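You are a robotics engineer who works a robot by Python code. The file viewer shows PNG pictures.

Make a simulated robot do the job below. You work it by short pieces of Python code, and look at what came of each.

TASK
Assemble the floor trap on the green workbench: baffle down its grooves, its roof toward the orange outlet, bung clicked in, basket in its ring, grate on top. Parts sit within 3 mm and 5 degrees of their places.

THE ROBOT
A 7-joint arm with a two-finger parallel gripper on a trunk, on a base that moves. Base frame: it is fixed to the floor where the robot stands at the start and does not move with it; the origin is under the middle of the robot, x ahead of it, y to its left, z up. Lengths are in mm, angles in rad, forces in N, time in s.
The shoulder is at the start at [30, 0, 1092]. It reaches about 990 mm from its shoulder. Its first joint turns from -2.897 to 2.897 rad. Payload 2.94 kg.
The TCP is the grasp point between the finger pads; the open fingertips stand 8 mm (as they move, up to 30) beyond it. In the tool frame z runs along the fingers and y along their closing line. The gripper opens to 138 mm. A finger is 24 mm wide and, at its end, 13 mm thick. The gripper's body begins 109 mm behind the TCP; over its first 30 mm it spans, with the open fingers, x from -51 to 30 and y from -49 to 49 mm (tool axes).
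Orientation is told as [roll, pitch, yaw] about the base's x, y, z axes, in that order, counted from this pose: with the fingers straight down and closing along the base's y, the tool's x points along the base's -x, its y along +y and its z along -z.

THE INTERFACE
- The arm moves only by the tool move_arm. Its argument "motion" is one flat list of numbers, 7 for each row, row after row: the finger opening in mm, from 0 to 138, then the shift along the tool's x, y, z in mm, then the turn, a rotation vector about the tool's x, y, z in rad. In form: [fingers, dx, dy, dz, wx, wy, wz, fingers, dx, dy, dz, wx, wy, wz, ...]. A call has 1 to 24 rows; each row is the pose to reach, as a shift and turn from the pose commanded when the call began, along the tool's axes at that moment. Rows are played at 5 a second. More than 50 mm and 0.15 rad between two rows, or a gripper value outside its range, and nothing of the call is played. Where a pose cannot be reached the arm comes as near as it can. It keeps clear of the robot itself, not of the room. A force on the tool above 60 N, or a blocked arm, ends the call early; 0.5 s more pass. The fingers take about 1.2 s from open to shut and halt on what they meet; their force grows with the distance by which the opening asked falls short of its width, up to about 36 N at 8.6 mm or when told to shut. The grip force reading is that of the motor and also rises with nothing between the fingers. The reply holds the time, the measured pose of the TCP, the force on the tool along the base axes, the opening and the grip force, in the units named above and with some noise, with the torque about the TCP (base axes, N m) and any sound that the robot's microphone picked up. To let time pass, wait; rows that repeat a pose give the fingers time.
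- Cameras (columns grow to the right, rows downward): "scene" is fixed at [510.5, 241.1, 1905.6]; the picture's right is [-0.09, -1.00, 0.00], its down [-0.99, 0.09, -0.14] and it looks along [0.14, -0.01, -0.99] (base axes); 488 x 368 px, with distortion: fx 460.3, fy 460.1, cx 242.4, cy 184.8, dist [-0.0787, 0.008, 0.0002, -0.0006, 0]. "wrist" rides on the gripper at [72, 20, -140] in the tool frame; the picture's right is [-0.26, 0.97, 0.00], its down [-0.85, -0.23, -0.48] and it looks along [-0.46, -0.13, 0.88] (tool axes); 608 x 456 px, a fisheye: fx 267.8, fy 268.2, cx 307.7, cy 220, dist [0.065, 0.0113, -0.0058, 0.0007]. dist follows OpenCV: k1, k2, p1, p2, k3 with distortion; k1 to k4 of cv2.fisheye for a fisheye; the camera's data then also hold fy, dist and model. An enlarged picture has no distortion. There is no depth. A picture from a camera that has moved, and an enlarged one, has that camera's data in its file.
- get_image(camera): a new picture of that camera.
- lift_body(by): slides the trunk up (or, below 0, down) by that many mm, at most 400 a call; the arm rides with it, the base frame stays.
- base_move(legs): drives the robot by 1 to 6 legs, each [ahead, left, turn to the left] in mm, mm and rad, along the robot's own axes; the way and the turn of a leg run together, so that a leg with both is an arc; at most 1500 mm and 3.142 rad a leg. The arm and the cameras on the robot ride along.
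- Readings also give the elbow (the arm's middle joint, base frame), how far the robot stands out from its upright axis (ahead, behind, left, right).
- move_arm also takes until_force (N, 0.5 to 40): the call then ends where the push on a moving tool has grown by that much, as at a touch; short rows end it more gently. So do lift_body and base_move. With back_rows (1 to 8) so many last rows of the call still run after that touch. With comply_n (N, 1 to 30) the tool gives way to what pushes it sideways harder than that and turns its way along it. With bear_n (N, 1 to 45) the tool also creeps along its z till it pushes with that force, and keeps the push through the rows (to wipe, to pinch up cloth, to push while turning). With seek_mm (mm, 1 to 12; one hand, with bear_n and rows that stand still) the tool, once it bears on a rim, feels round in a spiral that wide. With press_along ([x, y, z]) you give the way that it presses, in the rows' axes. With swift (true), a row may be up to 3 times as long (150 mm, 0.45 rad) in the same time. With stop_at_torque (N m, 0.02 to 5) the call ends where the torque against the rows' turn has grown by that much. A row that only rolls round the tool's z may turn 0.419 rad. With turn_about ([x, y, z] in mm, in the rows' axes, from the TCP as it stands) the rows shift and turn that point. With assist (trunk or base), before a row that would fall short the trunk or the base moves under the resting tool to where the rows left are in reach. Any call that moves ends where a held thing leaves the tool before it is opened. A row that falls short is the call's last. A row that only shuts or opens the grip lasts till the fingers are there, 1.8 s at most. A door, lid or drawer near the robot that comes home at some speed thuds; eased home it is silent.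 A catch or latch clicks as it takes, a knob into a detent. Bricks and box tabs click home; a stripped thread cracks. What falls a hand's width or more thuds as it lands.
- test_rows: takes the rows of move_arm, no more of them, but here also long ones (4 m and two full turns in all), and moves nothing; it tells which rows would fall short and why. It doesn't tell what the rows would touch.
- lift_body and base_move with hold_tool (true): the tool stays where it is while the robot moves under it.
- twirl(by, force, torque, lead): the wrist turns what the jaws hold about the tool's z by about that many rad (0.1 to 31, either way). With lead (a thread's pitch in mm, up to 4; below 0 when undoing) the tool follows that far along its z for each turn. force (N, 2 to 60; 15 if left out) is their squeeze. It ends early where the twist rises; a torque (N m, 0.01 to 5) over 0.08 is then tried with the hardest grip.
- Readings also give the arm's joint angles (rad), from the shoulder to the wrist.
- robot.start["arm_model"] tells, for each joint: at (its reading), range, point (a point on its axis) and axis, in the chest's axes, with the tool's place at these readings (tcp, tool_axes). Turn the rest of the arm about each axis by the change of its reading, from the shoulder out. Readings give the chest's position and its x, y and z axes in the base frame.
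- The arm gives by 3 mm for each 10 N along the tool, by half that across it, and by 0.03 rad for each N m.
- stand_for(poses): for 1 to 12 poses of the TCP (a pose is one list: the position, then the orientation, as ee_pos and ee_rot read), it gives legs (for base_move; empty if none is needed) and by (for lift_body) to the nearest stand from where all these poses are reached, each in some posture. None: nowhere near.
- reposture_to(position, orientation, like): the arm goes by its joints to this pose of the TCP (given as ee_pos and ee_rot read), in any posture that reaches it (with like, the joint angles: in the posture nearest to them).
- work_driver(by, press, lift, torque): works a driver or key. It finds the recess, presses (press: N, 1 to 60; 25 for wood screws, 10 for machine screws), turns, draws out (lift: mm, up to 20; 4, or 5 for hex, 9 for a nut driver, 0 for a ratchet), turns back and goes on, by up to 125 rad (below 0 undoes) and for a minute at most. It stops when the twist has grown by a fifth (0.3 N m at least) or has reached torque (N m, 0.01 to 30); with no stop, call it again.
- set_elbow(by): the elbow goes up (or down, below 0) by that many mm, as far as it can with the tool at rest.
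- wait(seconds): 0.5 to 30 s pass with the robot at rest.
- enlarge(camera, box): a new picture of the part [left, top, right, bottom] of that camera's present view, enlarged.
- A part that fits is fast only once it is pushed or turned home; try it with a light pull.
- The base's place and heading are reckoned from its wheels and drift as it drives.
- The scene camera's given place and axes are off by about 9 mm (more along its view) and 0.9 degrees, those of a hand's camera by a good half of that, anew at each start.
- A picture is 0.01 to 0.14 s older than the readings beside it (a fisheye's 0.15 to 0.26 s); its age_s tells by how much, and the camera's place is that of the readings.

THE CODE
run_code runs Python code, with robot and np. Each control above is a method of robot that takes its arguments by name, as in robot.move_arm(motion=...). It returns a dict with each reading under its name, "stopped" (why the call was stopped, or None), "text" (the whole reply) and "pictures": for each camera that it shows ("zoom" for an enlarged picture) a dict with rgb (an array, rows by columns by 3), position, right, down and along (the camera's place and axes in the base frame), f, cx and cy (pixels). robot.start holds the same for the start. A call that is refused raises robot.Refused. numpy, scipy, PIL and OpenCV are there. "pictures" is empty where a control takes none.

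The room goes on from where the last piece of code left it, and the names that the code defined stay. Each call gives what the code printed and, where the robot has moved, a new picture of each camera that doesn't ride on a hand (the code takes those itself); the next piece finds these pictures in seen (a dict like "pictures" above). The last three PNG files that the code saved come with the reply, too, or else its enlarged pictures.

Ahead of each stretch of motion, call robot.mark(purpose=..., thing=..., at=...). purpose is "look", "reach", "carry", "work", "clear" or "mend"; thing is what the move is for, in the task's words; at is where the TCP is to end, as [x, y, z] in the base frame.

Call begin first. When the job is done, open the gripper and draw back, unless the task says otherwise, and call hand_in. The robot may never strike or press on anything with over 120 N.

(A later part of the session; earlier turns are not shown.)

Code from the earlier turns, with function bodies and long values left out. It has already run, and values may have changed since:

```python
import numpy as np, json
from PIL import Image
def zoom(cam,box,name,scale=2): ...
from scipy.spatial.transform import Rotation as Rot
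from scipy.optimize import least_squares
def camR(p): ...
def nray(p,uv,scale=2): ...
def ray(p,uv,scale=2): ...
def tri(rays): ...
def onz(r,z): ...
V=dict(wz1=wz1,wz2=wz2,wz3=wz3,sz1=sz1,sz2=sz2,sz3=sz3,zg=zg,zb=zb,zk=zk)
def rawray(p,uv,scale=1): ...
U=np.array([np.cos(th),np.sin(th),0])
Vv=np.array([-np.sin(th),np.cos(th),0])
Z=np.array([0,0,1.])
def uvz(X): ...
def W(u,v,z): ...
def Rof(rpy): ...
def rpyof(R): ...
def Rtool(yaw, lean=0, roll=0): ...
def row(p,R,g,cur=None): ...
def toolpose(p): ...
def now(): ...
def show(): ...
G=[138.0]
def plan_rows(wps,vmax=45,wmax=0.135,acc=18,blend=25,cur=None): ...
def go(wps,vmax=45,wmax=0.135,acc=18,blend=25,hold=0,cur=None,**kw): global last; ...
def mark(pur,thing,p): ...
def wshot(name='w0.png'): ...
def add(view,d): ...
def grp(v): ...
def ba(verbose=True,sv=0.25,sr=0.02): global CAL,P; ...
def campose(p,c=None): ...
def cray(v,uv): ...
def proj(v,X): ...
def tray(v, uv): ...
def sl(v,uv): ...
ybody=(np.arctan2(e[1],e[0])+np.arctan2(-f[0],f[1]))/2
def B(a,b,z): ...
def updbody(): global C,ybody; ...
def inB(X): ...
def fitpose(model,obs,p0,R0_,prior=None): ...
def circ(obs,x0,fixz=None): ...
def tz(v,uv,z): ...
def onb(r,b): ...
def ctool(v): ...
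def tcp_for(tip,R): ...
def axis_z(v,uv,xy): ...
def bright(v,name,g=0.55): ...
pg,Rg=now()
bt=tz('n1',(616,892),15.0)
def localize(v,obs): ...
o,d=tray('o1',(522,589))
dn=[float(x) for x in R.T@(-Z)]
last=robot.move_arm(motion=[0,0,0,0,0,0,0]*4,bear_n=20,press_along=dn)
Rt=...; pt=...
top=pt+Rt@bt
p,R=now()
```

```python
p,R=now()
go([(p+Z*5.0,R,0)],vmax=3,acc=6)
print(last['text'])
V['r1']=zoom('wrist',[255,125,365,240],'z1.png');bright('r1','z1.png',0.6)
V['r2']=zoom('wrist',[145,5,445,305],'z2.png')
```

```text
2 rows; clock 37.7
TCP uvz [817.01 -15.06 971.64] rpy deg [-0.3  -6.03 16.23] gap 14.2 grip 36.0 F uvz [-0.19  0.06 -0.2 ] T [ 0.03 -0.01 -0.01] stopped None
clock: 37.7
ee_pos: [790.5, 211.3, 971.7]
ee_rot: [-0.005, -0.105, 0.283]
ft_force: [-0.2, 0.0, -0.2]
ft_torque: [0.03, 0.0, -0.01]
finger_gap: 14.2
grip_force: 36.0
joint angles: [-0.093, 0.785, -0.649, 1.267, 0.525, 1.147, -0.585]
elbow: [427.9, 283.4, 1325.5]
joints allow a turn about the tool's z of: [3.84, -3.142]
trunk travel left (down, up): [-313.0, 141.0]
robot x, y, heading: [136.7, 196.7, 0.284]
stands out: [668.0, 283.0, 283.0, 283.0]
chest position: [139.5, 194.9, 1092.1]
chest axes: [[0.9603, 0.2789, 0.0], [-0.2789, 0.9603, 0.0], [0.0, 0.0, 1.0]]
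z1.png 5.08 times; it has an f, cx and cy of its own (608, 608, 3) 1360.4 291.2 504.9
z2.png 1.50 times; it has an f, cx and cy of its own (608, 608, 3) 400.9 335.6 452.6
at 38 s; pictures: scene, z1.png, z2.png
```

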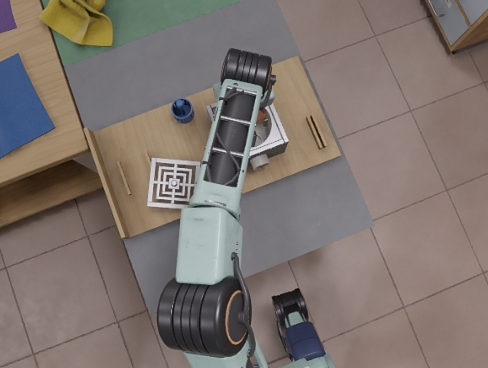

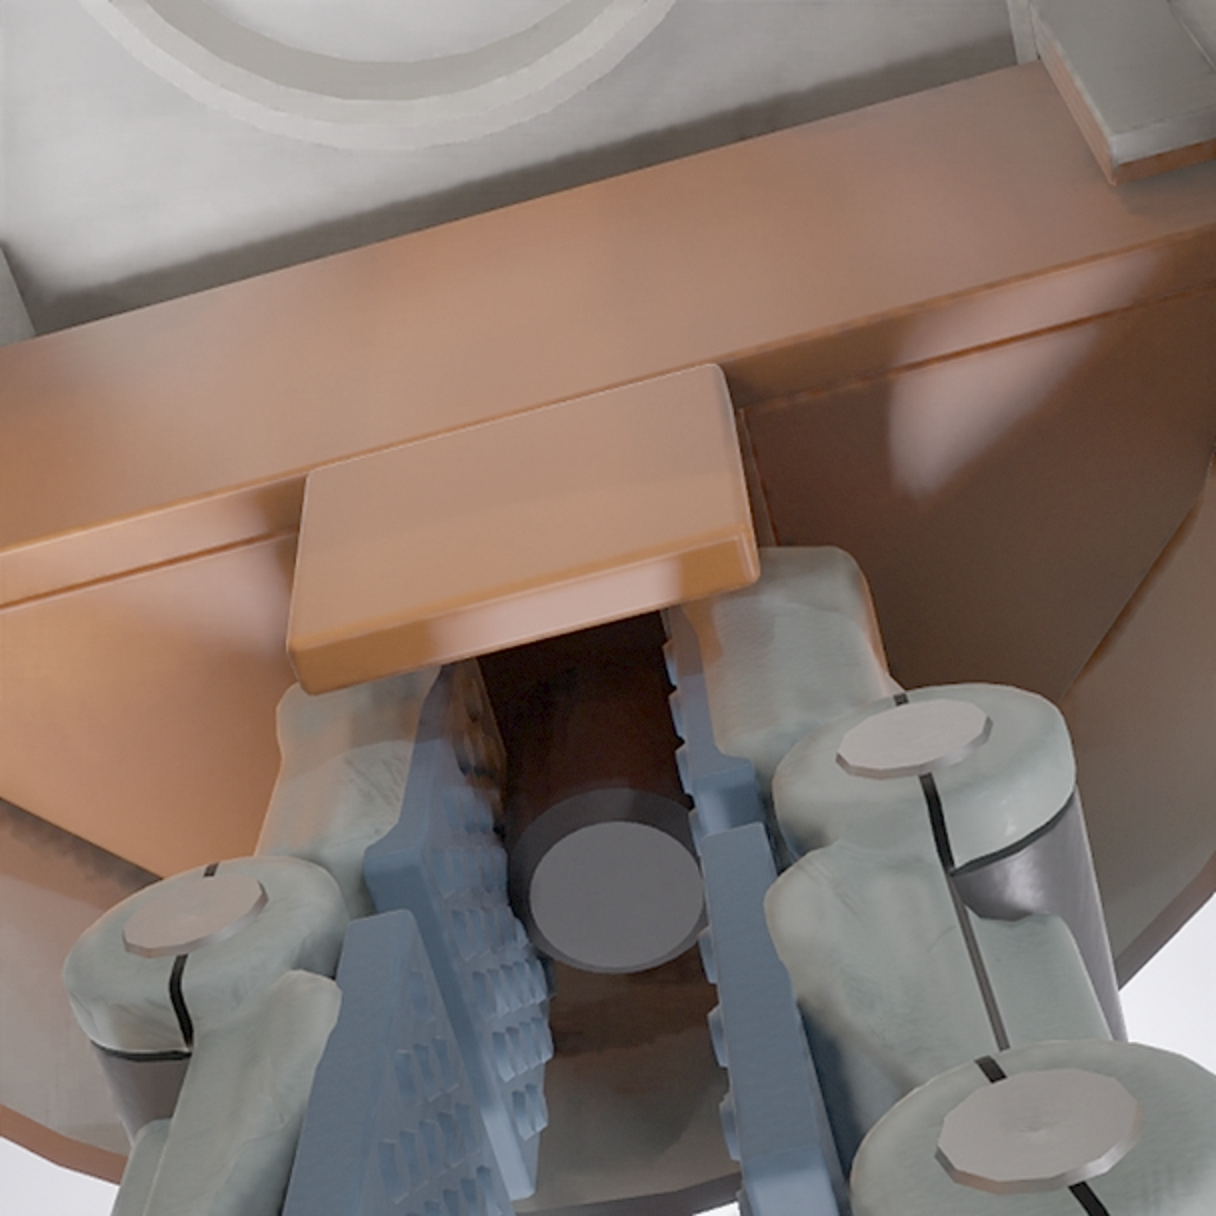

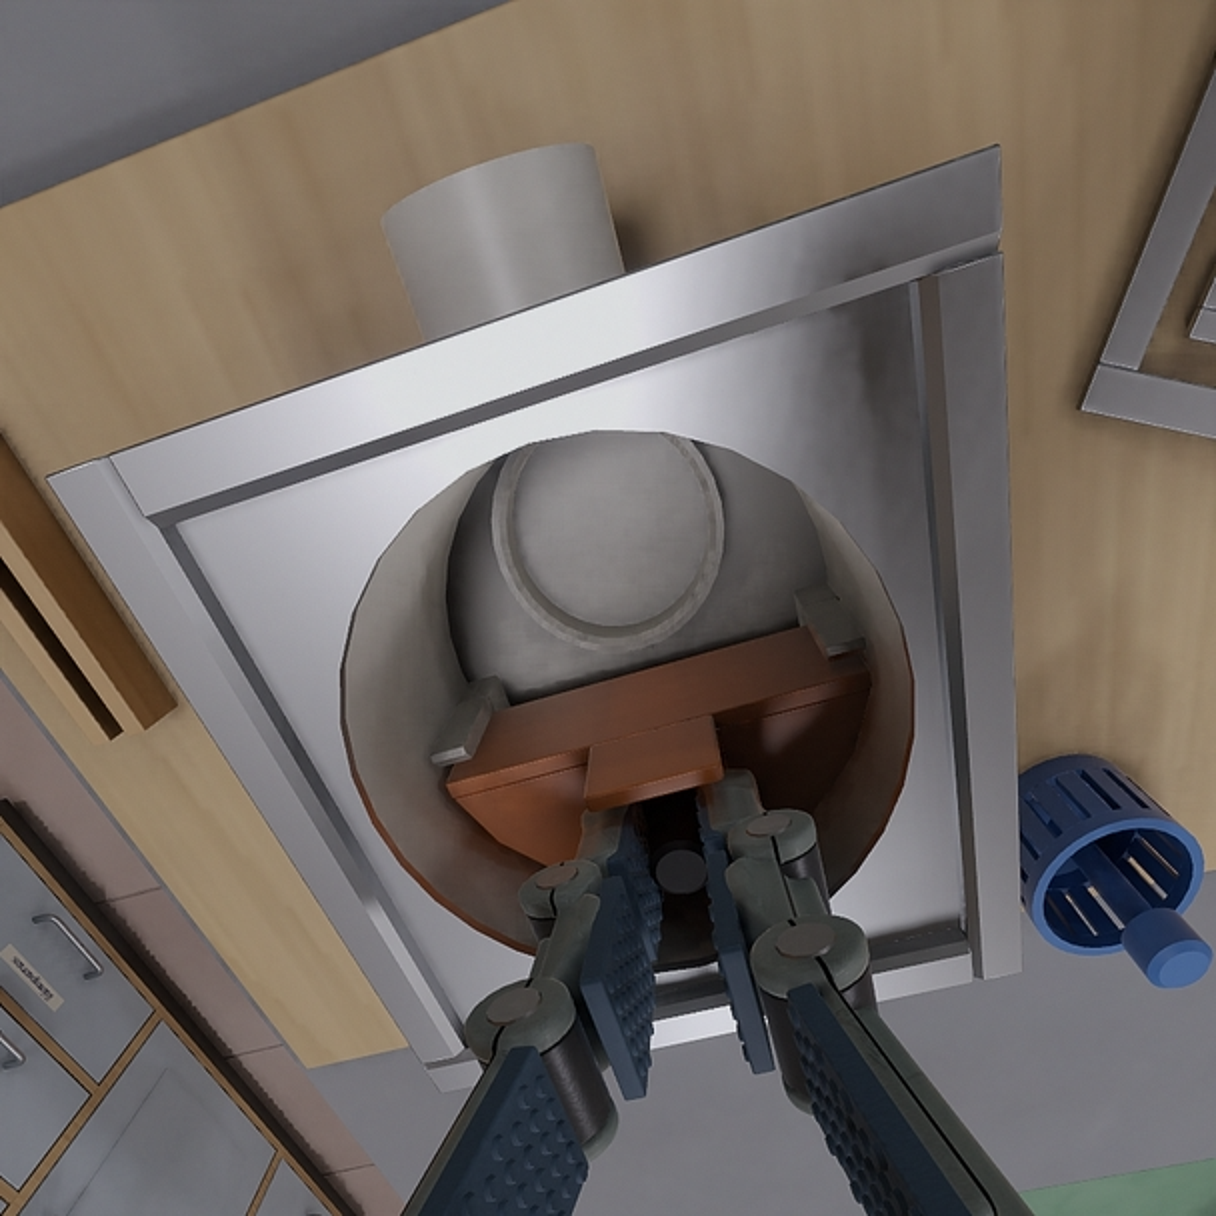

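```python
from scipy.ndimage import map_coordinates,gaussian_filter
def edge(v,a,b,w=9,n=40,mode='grad'):
    im=gaussian_filter((V[v]['rgb']/255.)**0.6,(0.6,0.6,0))
    a=np.array(a,float);b=np.array(b,float);t=(b-a)/np.linalg.norm(b-a);nn=np.array([-t[1],t[0]])
    ss=np.arange(-w,w+.01,0.25)
    pts=a+np.linspace(0,1,n)[:,None,None]*(b-a)+ss[None,:,None]*nn
    q=(pts+0.5)/2-0.5
    pr=np.stack([map_coordinates(im[...,c],[q[...,1],q[...,0]],order=3,mode='nearest').mean(0) for c in range(3)],1)
    g=np.linalg.norm(np.gradient(pr,axis=0),axis=1) if mode=='grad' else -pr.sum(1)
    return ss[np.argmax(g)]
for nm,a,b,m in [('tab left',(305,490),(294,610),'grad'),('tab right',(727,385),(748,510),'grad'),('seam left',(20,604),(270,542),'min'),('seam right',(900,371),(1190,297),'min'),('plate top edge',(20,550),(280,480),'grad')]:
    print(nm,[edge(v,a,b,mode=m) for v in ['p1','q1','r1']])
pr_,Rr_=localize('r2',[('r2','body_t_nr',(46,477)),('r2','body_t_nl',(999,144)),('r2','body_t_fl',(1022,973)),('r2','body_t_fr',(440,1093)),('r2','g4',(1081,410)),('r2','bask',(1182,966))])
print(inB(pr_+Rr_@bt),inB(top))
a=np.hstack([V[v]['rgb'][0:200,430:608] for v in ['q1','r1']]);b=np.hstack([V[v]['rgb'][320:420,205:294].repeat(2,0).repeat(2,1) for v in ['q2','r2']])
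Image.fromarray((255*(np.vstack([a,b])/255.)**0.7).astype(np.uint8)).resize((1068,1200),Image.BICUBIC).save('z1.png')
```

```text
tab left [np.float64(0.75), np.float64(1.25), np.float64(2.25)]
tab right [np.float64(-0.75), np.float64(-1.25), np.float64(-1.5)]
seam left [np.float64(-1.5), np.float64(-2.25), np.float64(-4.75)]
seam right [np.float64(2.0), np.float64(0.75), np.float64(-3.0)]
plate top edge [np.float64(1.5), np.float64(0.5), np.float64(-2.75)]
loc: shift [-0.05 -1.4  -1.61] [ 0.   -0.06 -0.02] res 3.0425386894189788
[ 33.57   1.01 955.48] [ 33.92  -0.38 954.76]
at 38 s; pictures: z1.png
```

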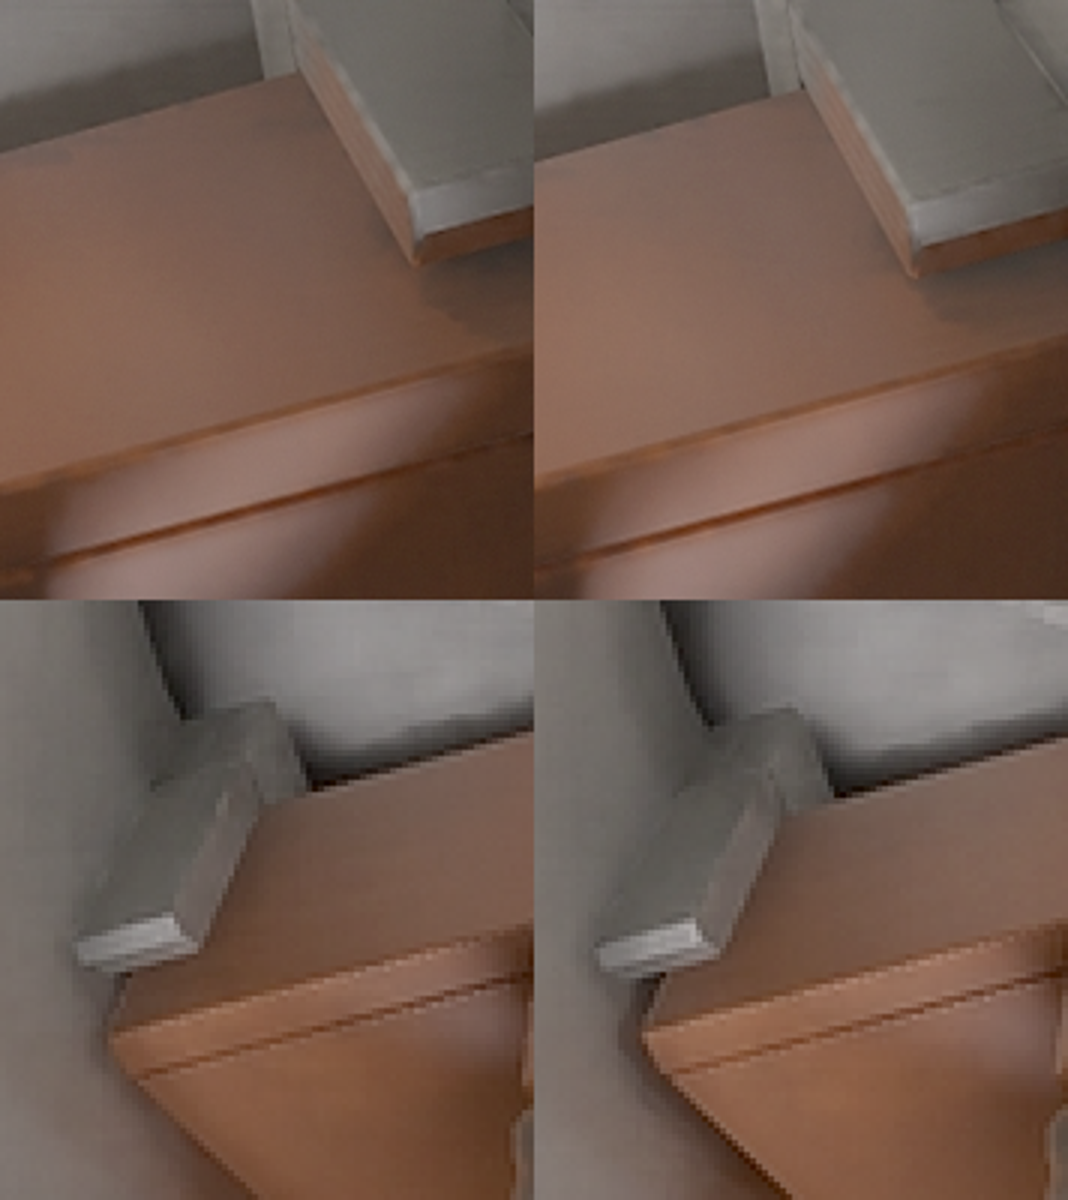

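```python
p,R=now()
mark('work','bung',p+Z*2)
go([(p+Z*2.0-Vv*0.6,R,0)],vmax=3,acc=6)
print(last['text'])
V['s1']=zoom('wrist',[255,125,365,240],'z1.png');bright('s1','z1.png',0.6)
V['s2']=zoom('wrist',[145,5,445,305],'z2.png')
EDG=[('tab left',(305,490),(294,610),'grad'),('tab right',(727,385),(748,510),'grad'),('seam left',(20,604),(270,542),'min'),('seam right',(900,371),(1190,297),'min'),('plate top edge',(20,550),(280,480),'grad'),('plate bottom',(100,315),(950,82),'grad'),('tab top',(490,658),(650,618),'grad')]
for nm,a,b,m in EDG:
    print(nm,[float(edge(v,a,b,w=18,mode=m)) for v in ['p1','q1','r1','s1']])
```

```text
1 rows; clock 38.3
TCP uvz [817.75 -17.69 973.43] rpy deg [-0.34 -5.95 16.19] gap 14.2 grip 35.1 F uvz [ 0.09  1.02 -0.2 ] T [0.03 0.02 0.  ] stopped None
clock: 38.3
ee_pos: [790.2, 210.0, 973.9]
ee_rot: [-0.005, -0.103, 0.283]
ft_force: [-0.2, 1.0, -0.2]
ft_torque: [0.02, 0.03, 0.0]
finger_gap: 14.2
grip_force: 35.1
joint angles: [-0.089, 0.787, -0.649, 1.258, 0.525, 1.155, -0.583]
elbow: [429.6, 281.7, 1327.0]
joints allow a turn about the tool's z of: [3.84, -3.142]
trunk travel left (down, up): [-313.0, 141.0]
robot x, y, heading: [136.7, 196.7, 0.284]
stands out: [668.0, 283.0, 283.0, 283.0]
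chest position: [139.5, 194.9, 1092.2]
chest axes: [[0.9603, 0.2789, 0.0], [-0.2789, 0.9603, 0.0], [0.0, 0.0, 1.0]]
z1.png 5.08 times; it has an f, cx and cy of its own (608, 608, 3) 1360.4 291.2 504.9
z2.png 1.50 times; it has an f, cx and cy of its own (608, 608, 3) 400.9 335.6 452.6
tab left [0.75, 1.25, 2.25, 2.25]
tab right [-0.75, -1.25, -1.5, -1.5]
seam left [-1.5, -2.25, -4.75, -5.25]
seam right [2.0, 0.75, -3.0, -3.5]
plate top edge [1.5, 0.5, -2.75, -3.0]
plate bottom [-2.5, -3.75, 2.5, 2.75]
tab top [5.75, 4.75, -6.25, -7.0]
at 38 s; pictures: scene, z1.png, z2.png
```

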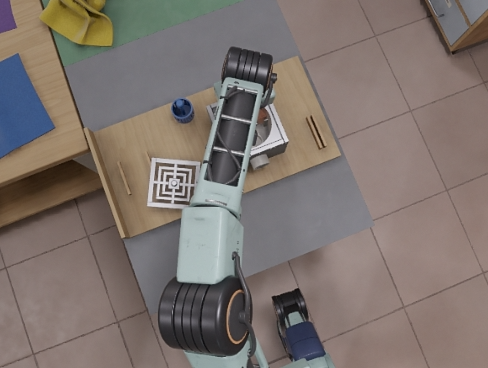

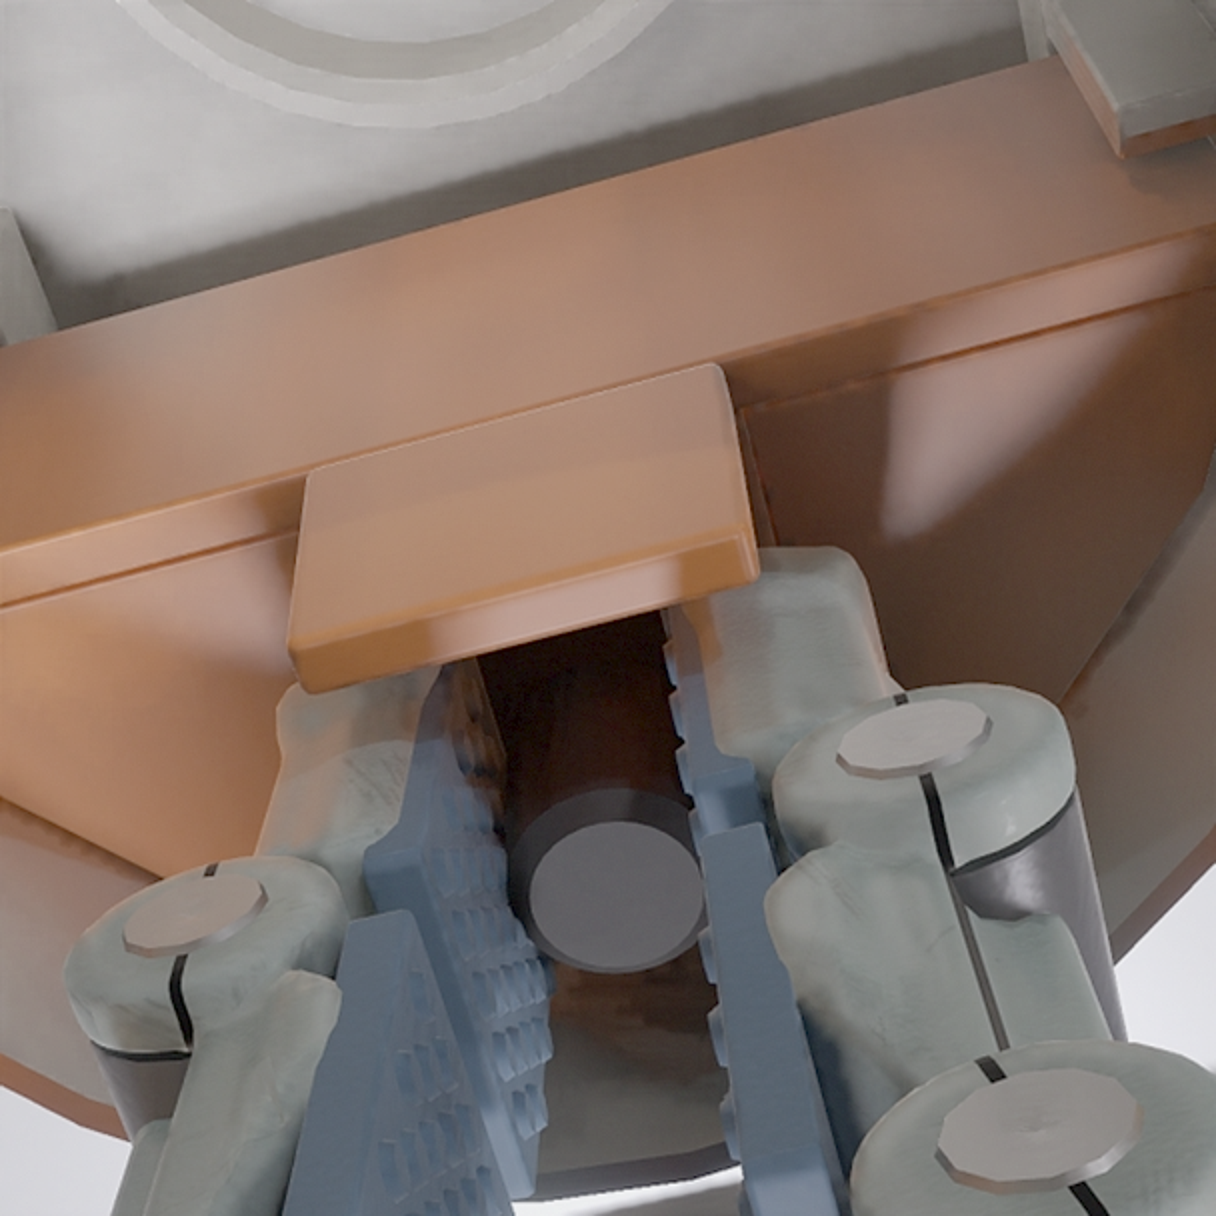

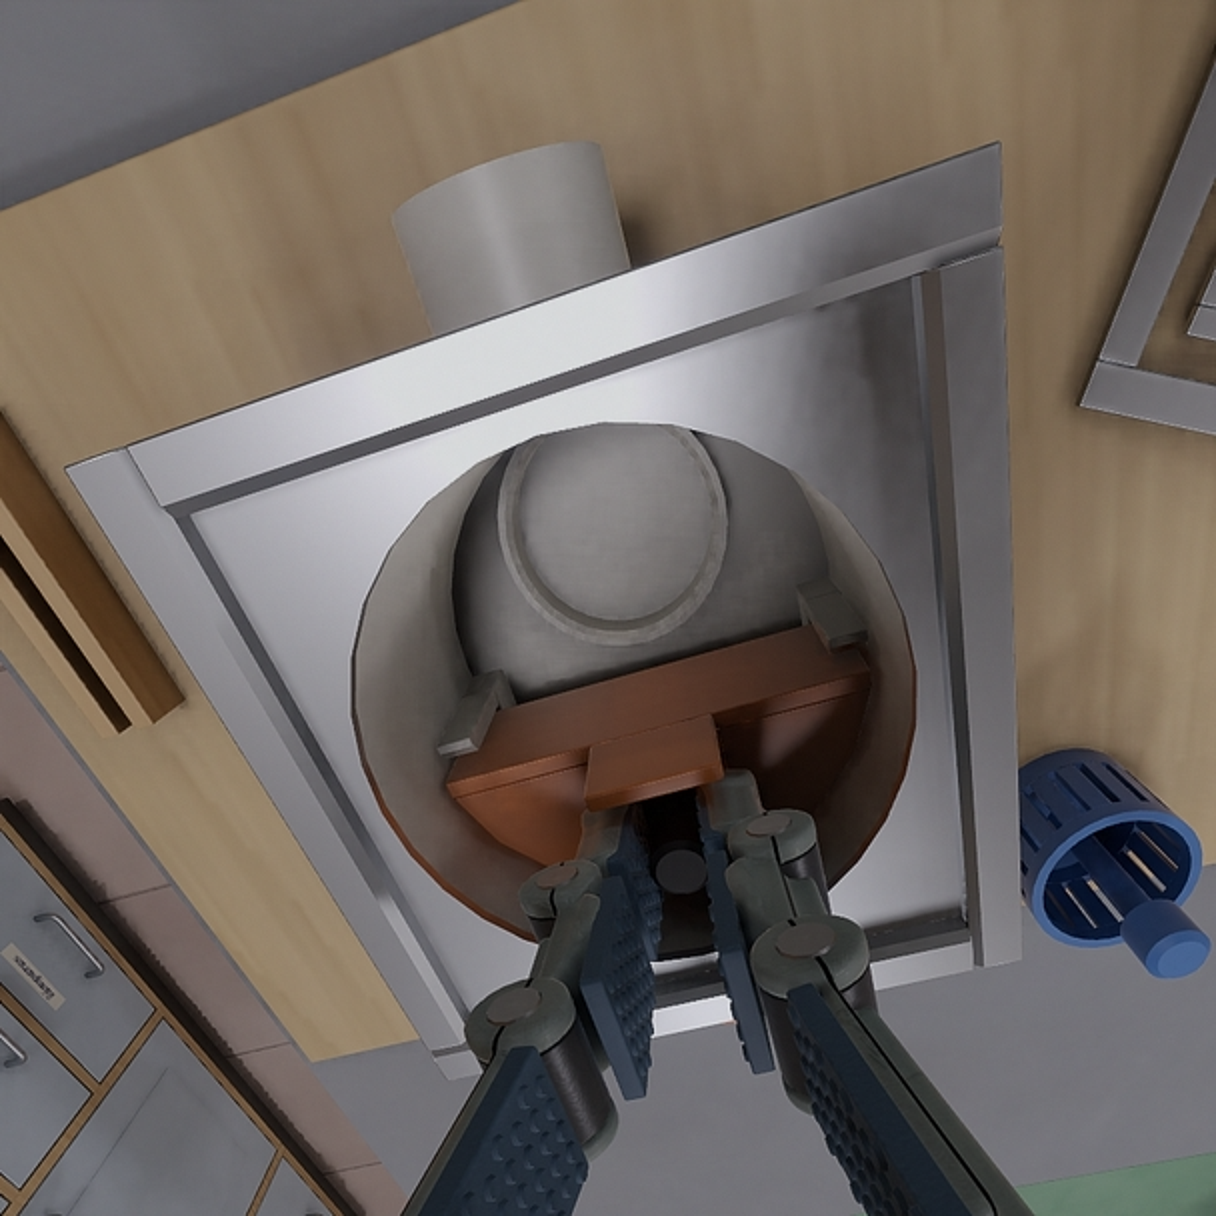

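```python
p,R=now()
mark('work','bung',p-Z*3.3)
go([(p-Z*7.0-U*0.3,R,0)],vmax=3,acc=6,until_force=7)
p,R=now()
assert p[2]<971.5
mark('clear','bung',p)
last=robot.move_arm(motion=[20,0,0,0,0,0,0]);G[0]=20;show();print(last['text'])
V['t1']=zoom('wrist',[255,125,365,240],'z1.png');bright('t1','z1.png',0.6)
V['t2']=zoom('wrist',[385,145,470,240],'z2.png')
print(proj('t2',P['bask']),uvz(P['bask']))
```

```text
3 rows; clock 39.1
TCP uvz [817.12 -17.5  970.  ] rpy deg [-0.25 -6.08 16.13] gap 14.2 grip 36.0 F uvz [-0.28 -0.23  7.6 ] T [0.06 0.05 0.01] stopped None
TCP uvz [817.29 -17.1  970.07] rpy deg [-0.23 -6.06 16.12] gap 19.4 grip 0.2 F uvz [-0.84  1.07  1.5 ] T [0.05 0.01 0.  ] stopped None
clock: 40.3
ee_pos: [790.4, 212.0, 969.6]
ee_rot: [-0.005, -0.106, 0.283]
ft_force: [-1.1, 0.8, 1.5]
mean force: [-1.25, 0.92, 1.93]
ft_torque: [0.05, 0.02, 0.0]
finger_gap: 19.4
grip_force: 0.2
joint angles: [-0.087, 0.789, -0.644, 1.267, 0.525, 1.143, -0.586]
elbow: [434.0, 284.8, 1327.2]
joints allow a turn about the tool's z of: [3.84, -3.142]
trunk travel left (down, up): [-313.0, 141.0]
robot x, y, heading: [136.7, 196.7, 0.284]
stands out: [668.0, 283.0, 283.0, 283.0]
chest position: [139.3, 195.0, 1092.2]
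chest axes: [[0.9603, 0.279, 0.0002], [-0.279, 0.9603, -0.0002], [-0.0003, 0.0002, 1.0]]
z1.png 5.08 times; it has an f, cx and cy of its own (608, 608, 3) 1360.4 291.2 504.9
z2.png 5.67 times; it has an f, cx and cy of its own (608, 608, 3) 1518.0 -443.0 482.0
[[1061.69 1198.11]] [890.75  97.74 946.7 ]
at 40 s; pictures: scene, z1.png, z2.png
```

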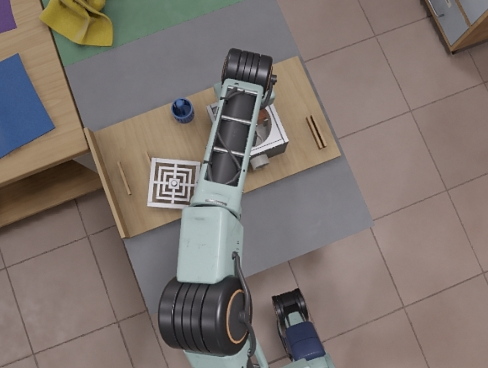

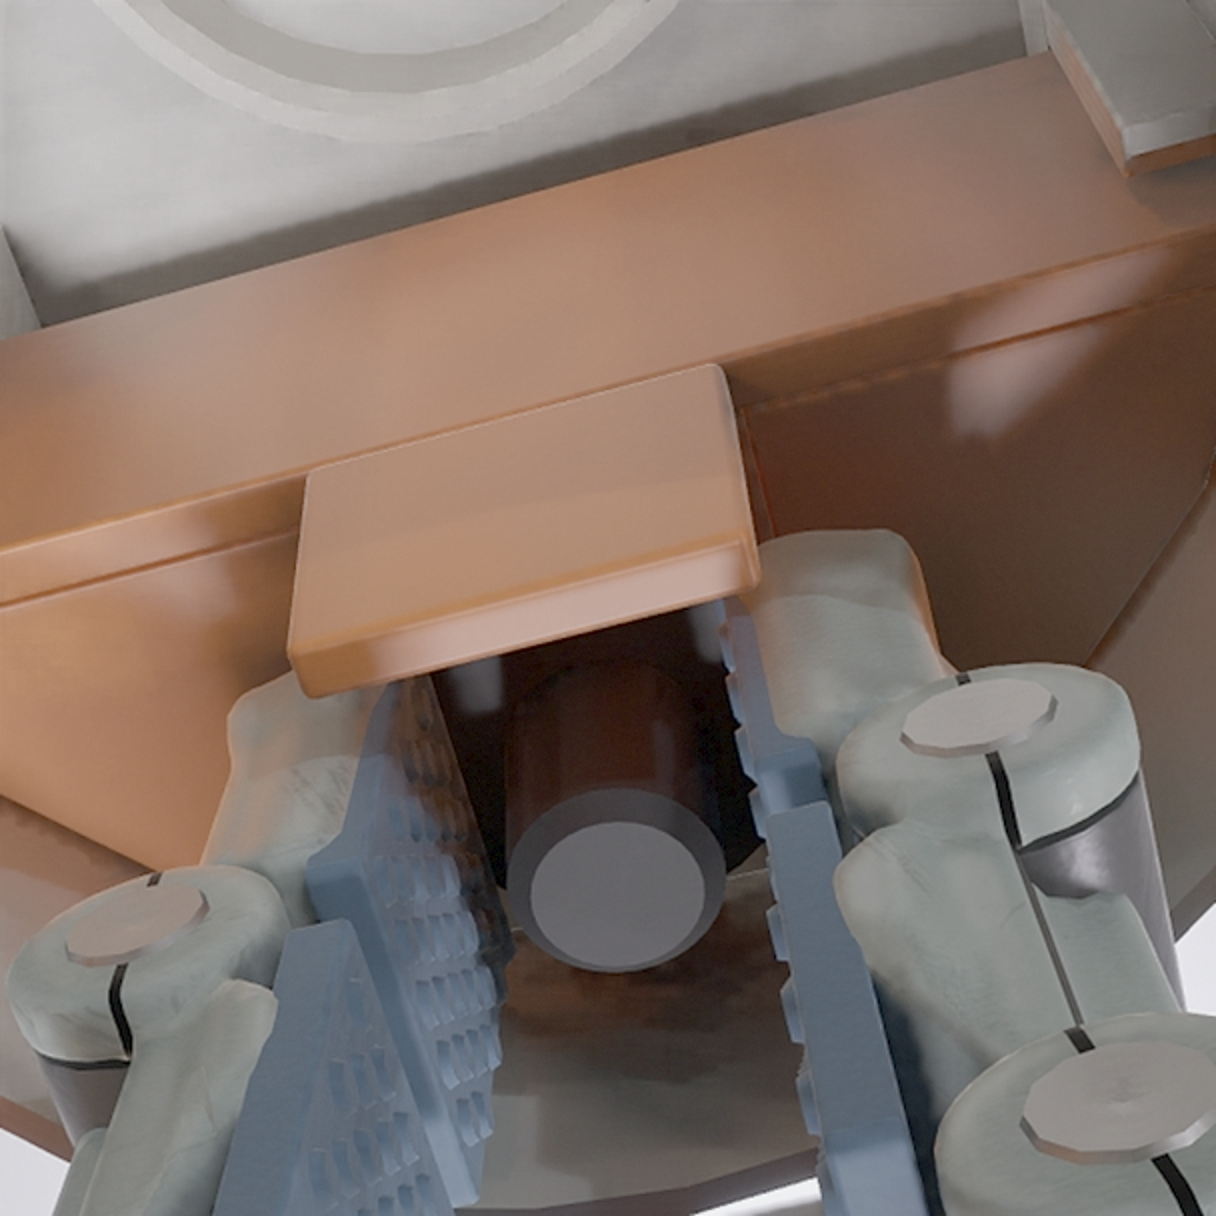

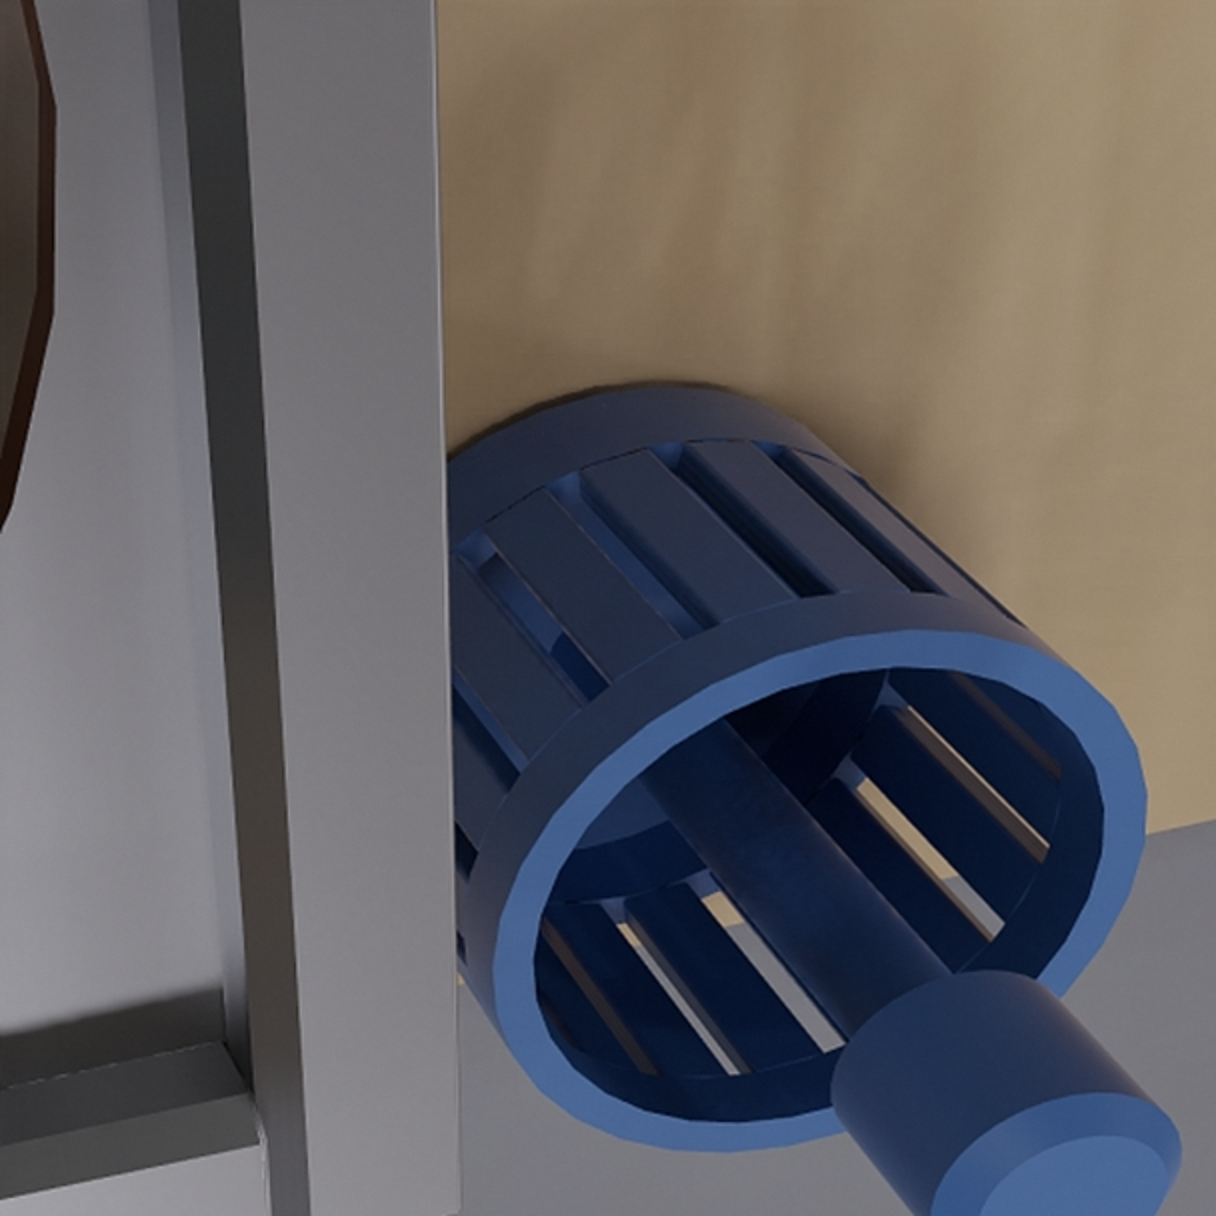

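```python
p,R=now()
Rl=Rtool(ybody,np.radians(6))
pre=tcp_for(P['bask']+Z*16,Rl)
print(robot.test_rows(motion=row(p-R[:,2]*66,R,20)+row(W(870,85,1030),Rl,34)+row(pre,Rl,44))['text'])
mark('reach','basket',pre)
go([(p-R[:,2]*68,R,20),(W(872,88,1032),Rl,40),(pre,Rl,44)],acc=10,vmax=35,blend=16)
V['u1']=zoom('wrist',[245,115,375,250],'z1.png')
V['su']=zoom('scene',[200,82,295,165],'z2.png')
print(uvz(pre))
```

```text
every row is in reach
10 rows; clock 42.7
TCP uvz [887.73  96.45 989.23] rpy deg [ 0.07 -5.84 16.36] gap 42.1 grip 0.0 F uvz [0.54 0.05 0.7 ] T [-0.01  0.01  0.01] stopped None
z1.png 4.28 times; it has an f, cx and cy of its own (608, 608, 3) 1147.5 293.0 477.0
z2.png 4.45 times; it has an f, cx and cy of its own (372, 488, 3) 2049.4 220.9 460.4
[887.62  97.74 992.53]
at 43 s; pictures: scene, z1.png, z2.png
```

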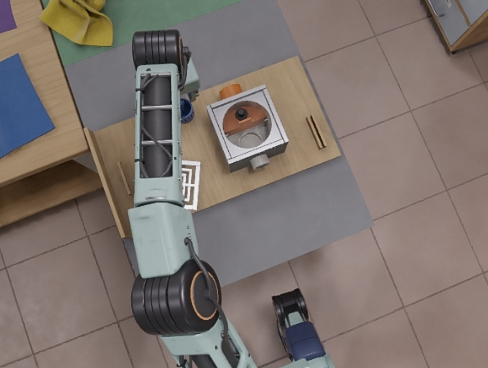

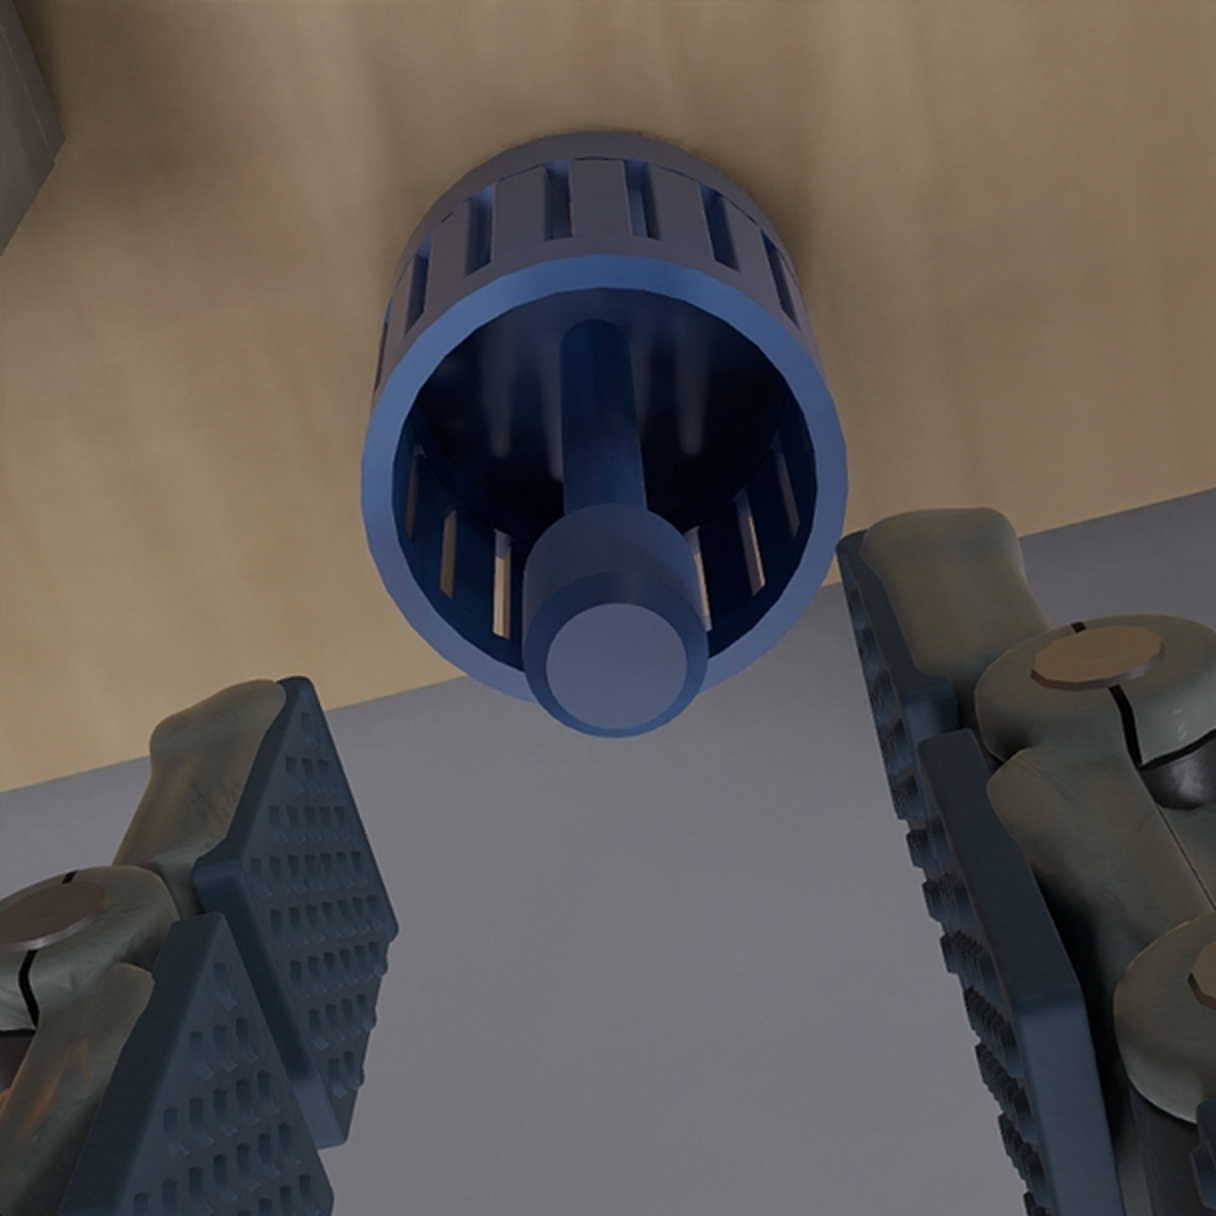

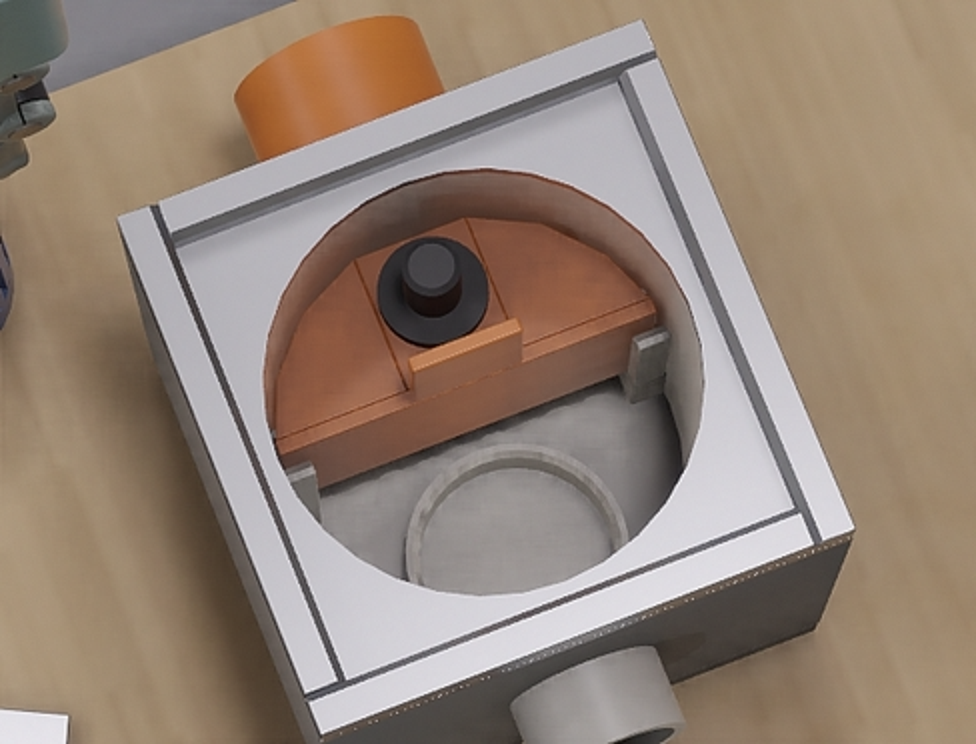

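```python
bk=onz(cray('u1',(616,666)),P['bask'][2]);print(uvz(bk),uvz(P['bask']))
bb=inB(P['bask'])
print('rim',circ({'b5':[(394,700),(882,625),(700,478),(600,847),(480,545),(445,797),(830,522)],'i2':[(279,610),(470,459),(887,785),(700,925),(700,522),(345,492),(830,885)],'zk':[(319,350),(638,345),(478,192),(478,499)]},[bb[0],bb[1],23,912]),bb)
tg=tcp_for((bk+P['bask'])/2-Z*17+U*0.5,Rl);print(uvz(tg))
mark('reach','basket',tg)
go([(tg,Rl,38)],vmax=5,acc=6,until_force=4)
V['v1']=zoom('wrist',[245,115,375,250],'z1.png')
```

```text
[891.49  98.2  946.7 ] [890.75  97.74 946.7 ]
rim (array([102.66, 114.82,  23.93, 910.68]), np.float64(0.2525816935250802)) [102.67 114.8  946.7 ]
[888.48  97.96 959.53]
7 rows; clock 44.5
TCP uvz [888.15  98.56 959.04] rpy deg [-0.02 -5.82 16.4 ] gap 39.5 grip 0.0 F uvz [-0.31 -1.78 -0.1 ] T [-0.02  0.02  0.  ] stopped None
z1.png 4.28 times; it has an f, cx and cy of its own (608, 608, 3) 1147.5 293.0 477.0
at 45 s; pictures: scene, z1.png
```

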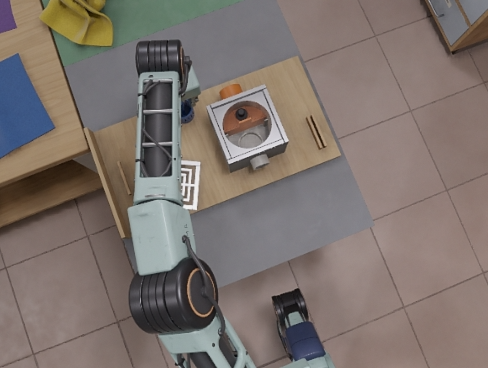

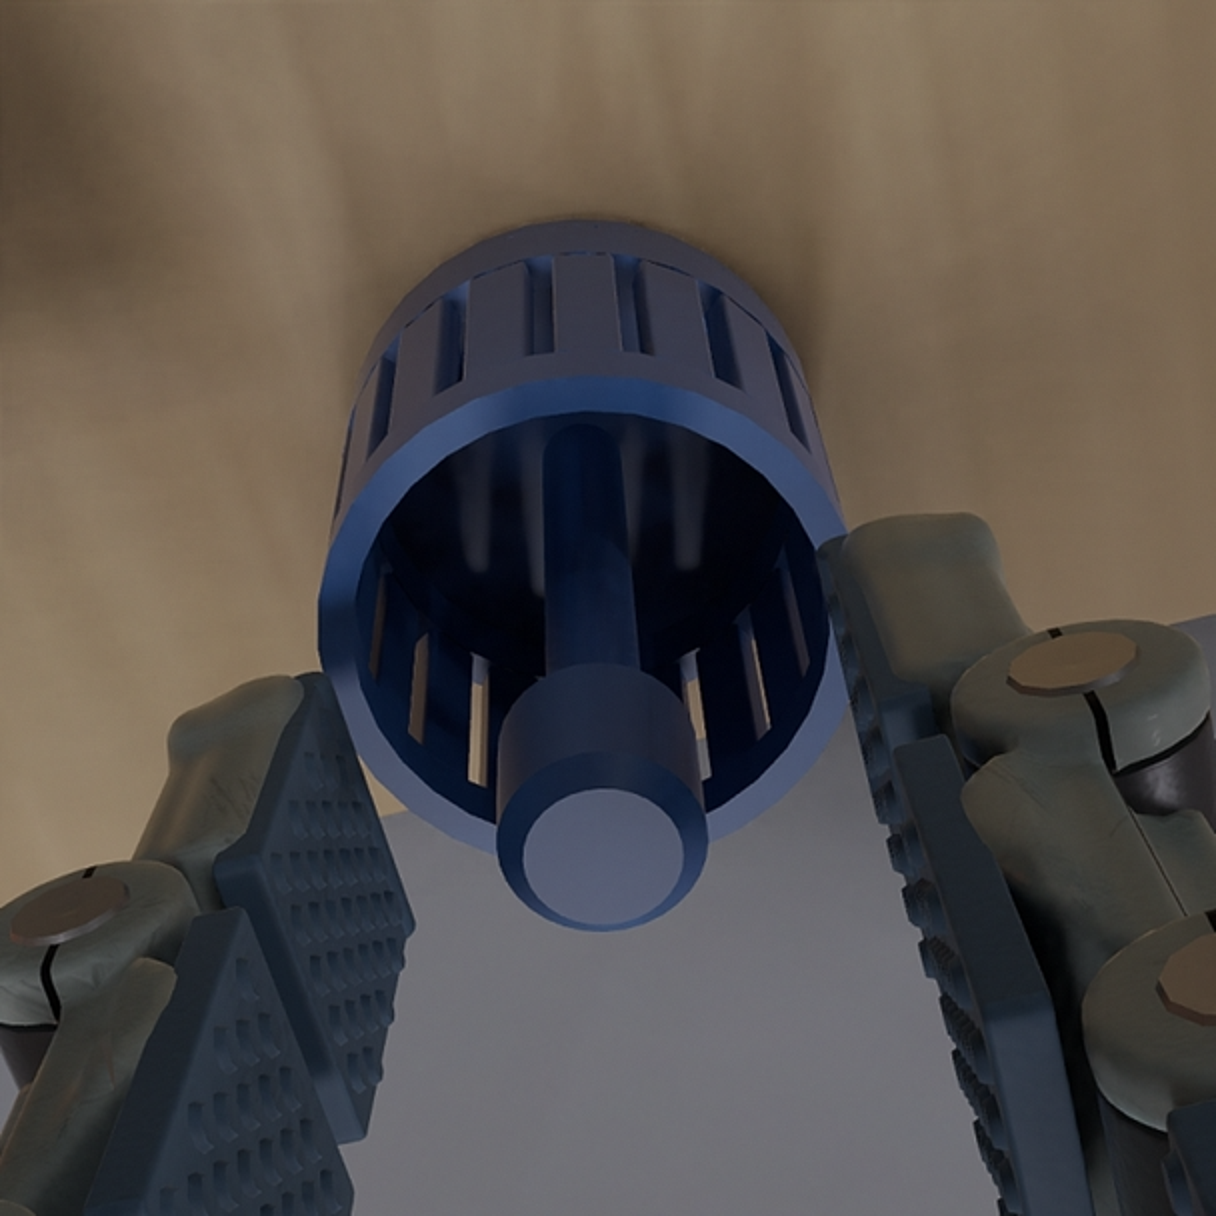

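```python
print(uvz(onz(cray('v1',(603,857)),P['bask'][2])))
last=robot.move_arm(motion=[0,0,0,0,0,0,0]);G[0]=0;show()
V['x1']=zoom('wrist',[245,115,375,250],'z1.png')
pg,Rg=now()
```

```text
[891.68  98.3  946.7 ]
TCP uvz [886.79  98.69 958.79] rpy deg [ 0.09 -5.88 16.44] gap 16.0 grip 36.1 F uvz [0.36 0.52 1.4 ] T [ 0.01  0.01 -0.01] stopped None
z1.png 4.28 times; it has an f, cx and cy of its own (608, 608, 3) 1147.5 293.0 477.0
at 46 s; pictures: scene, z1.png
```

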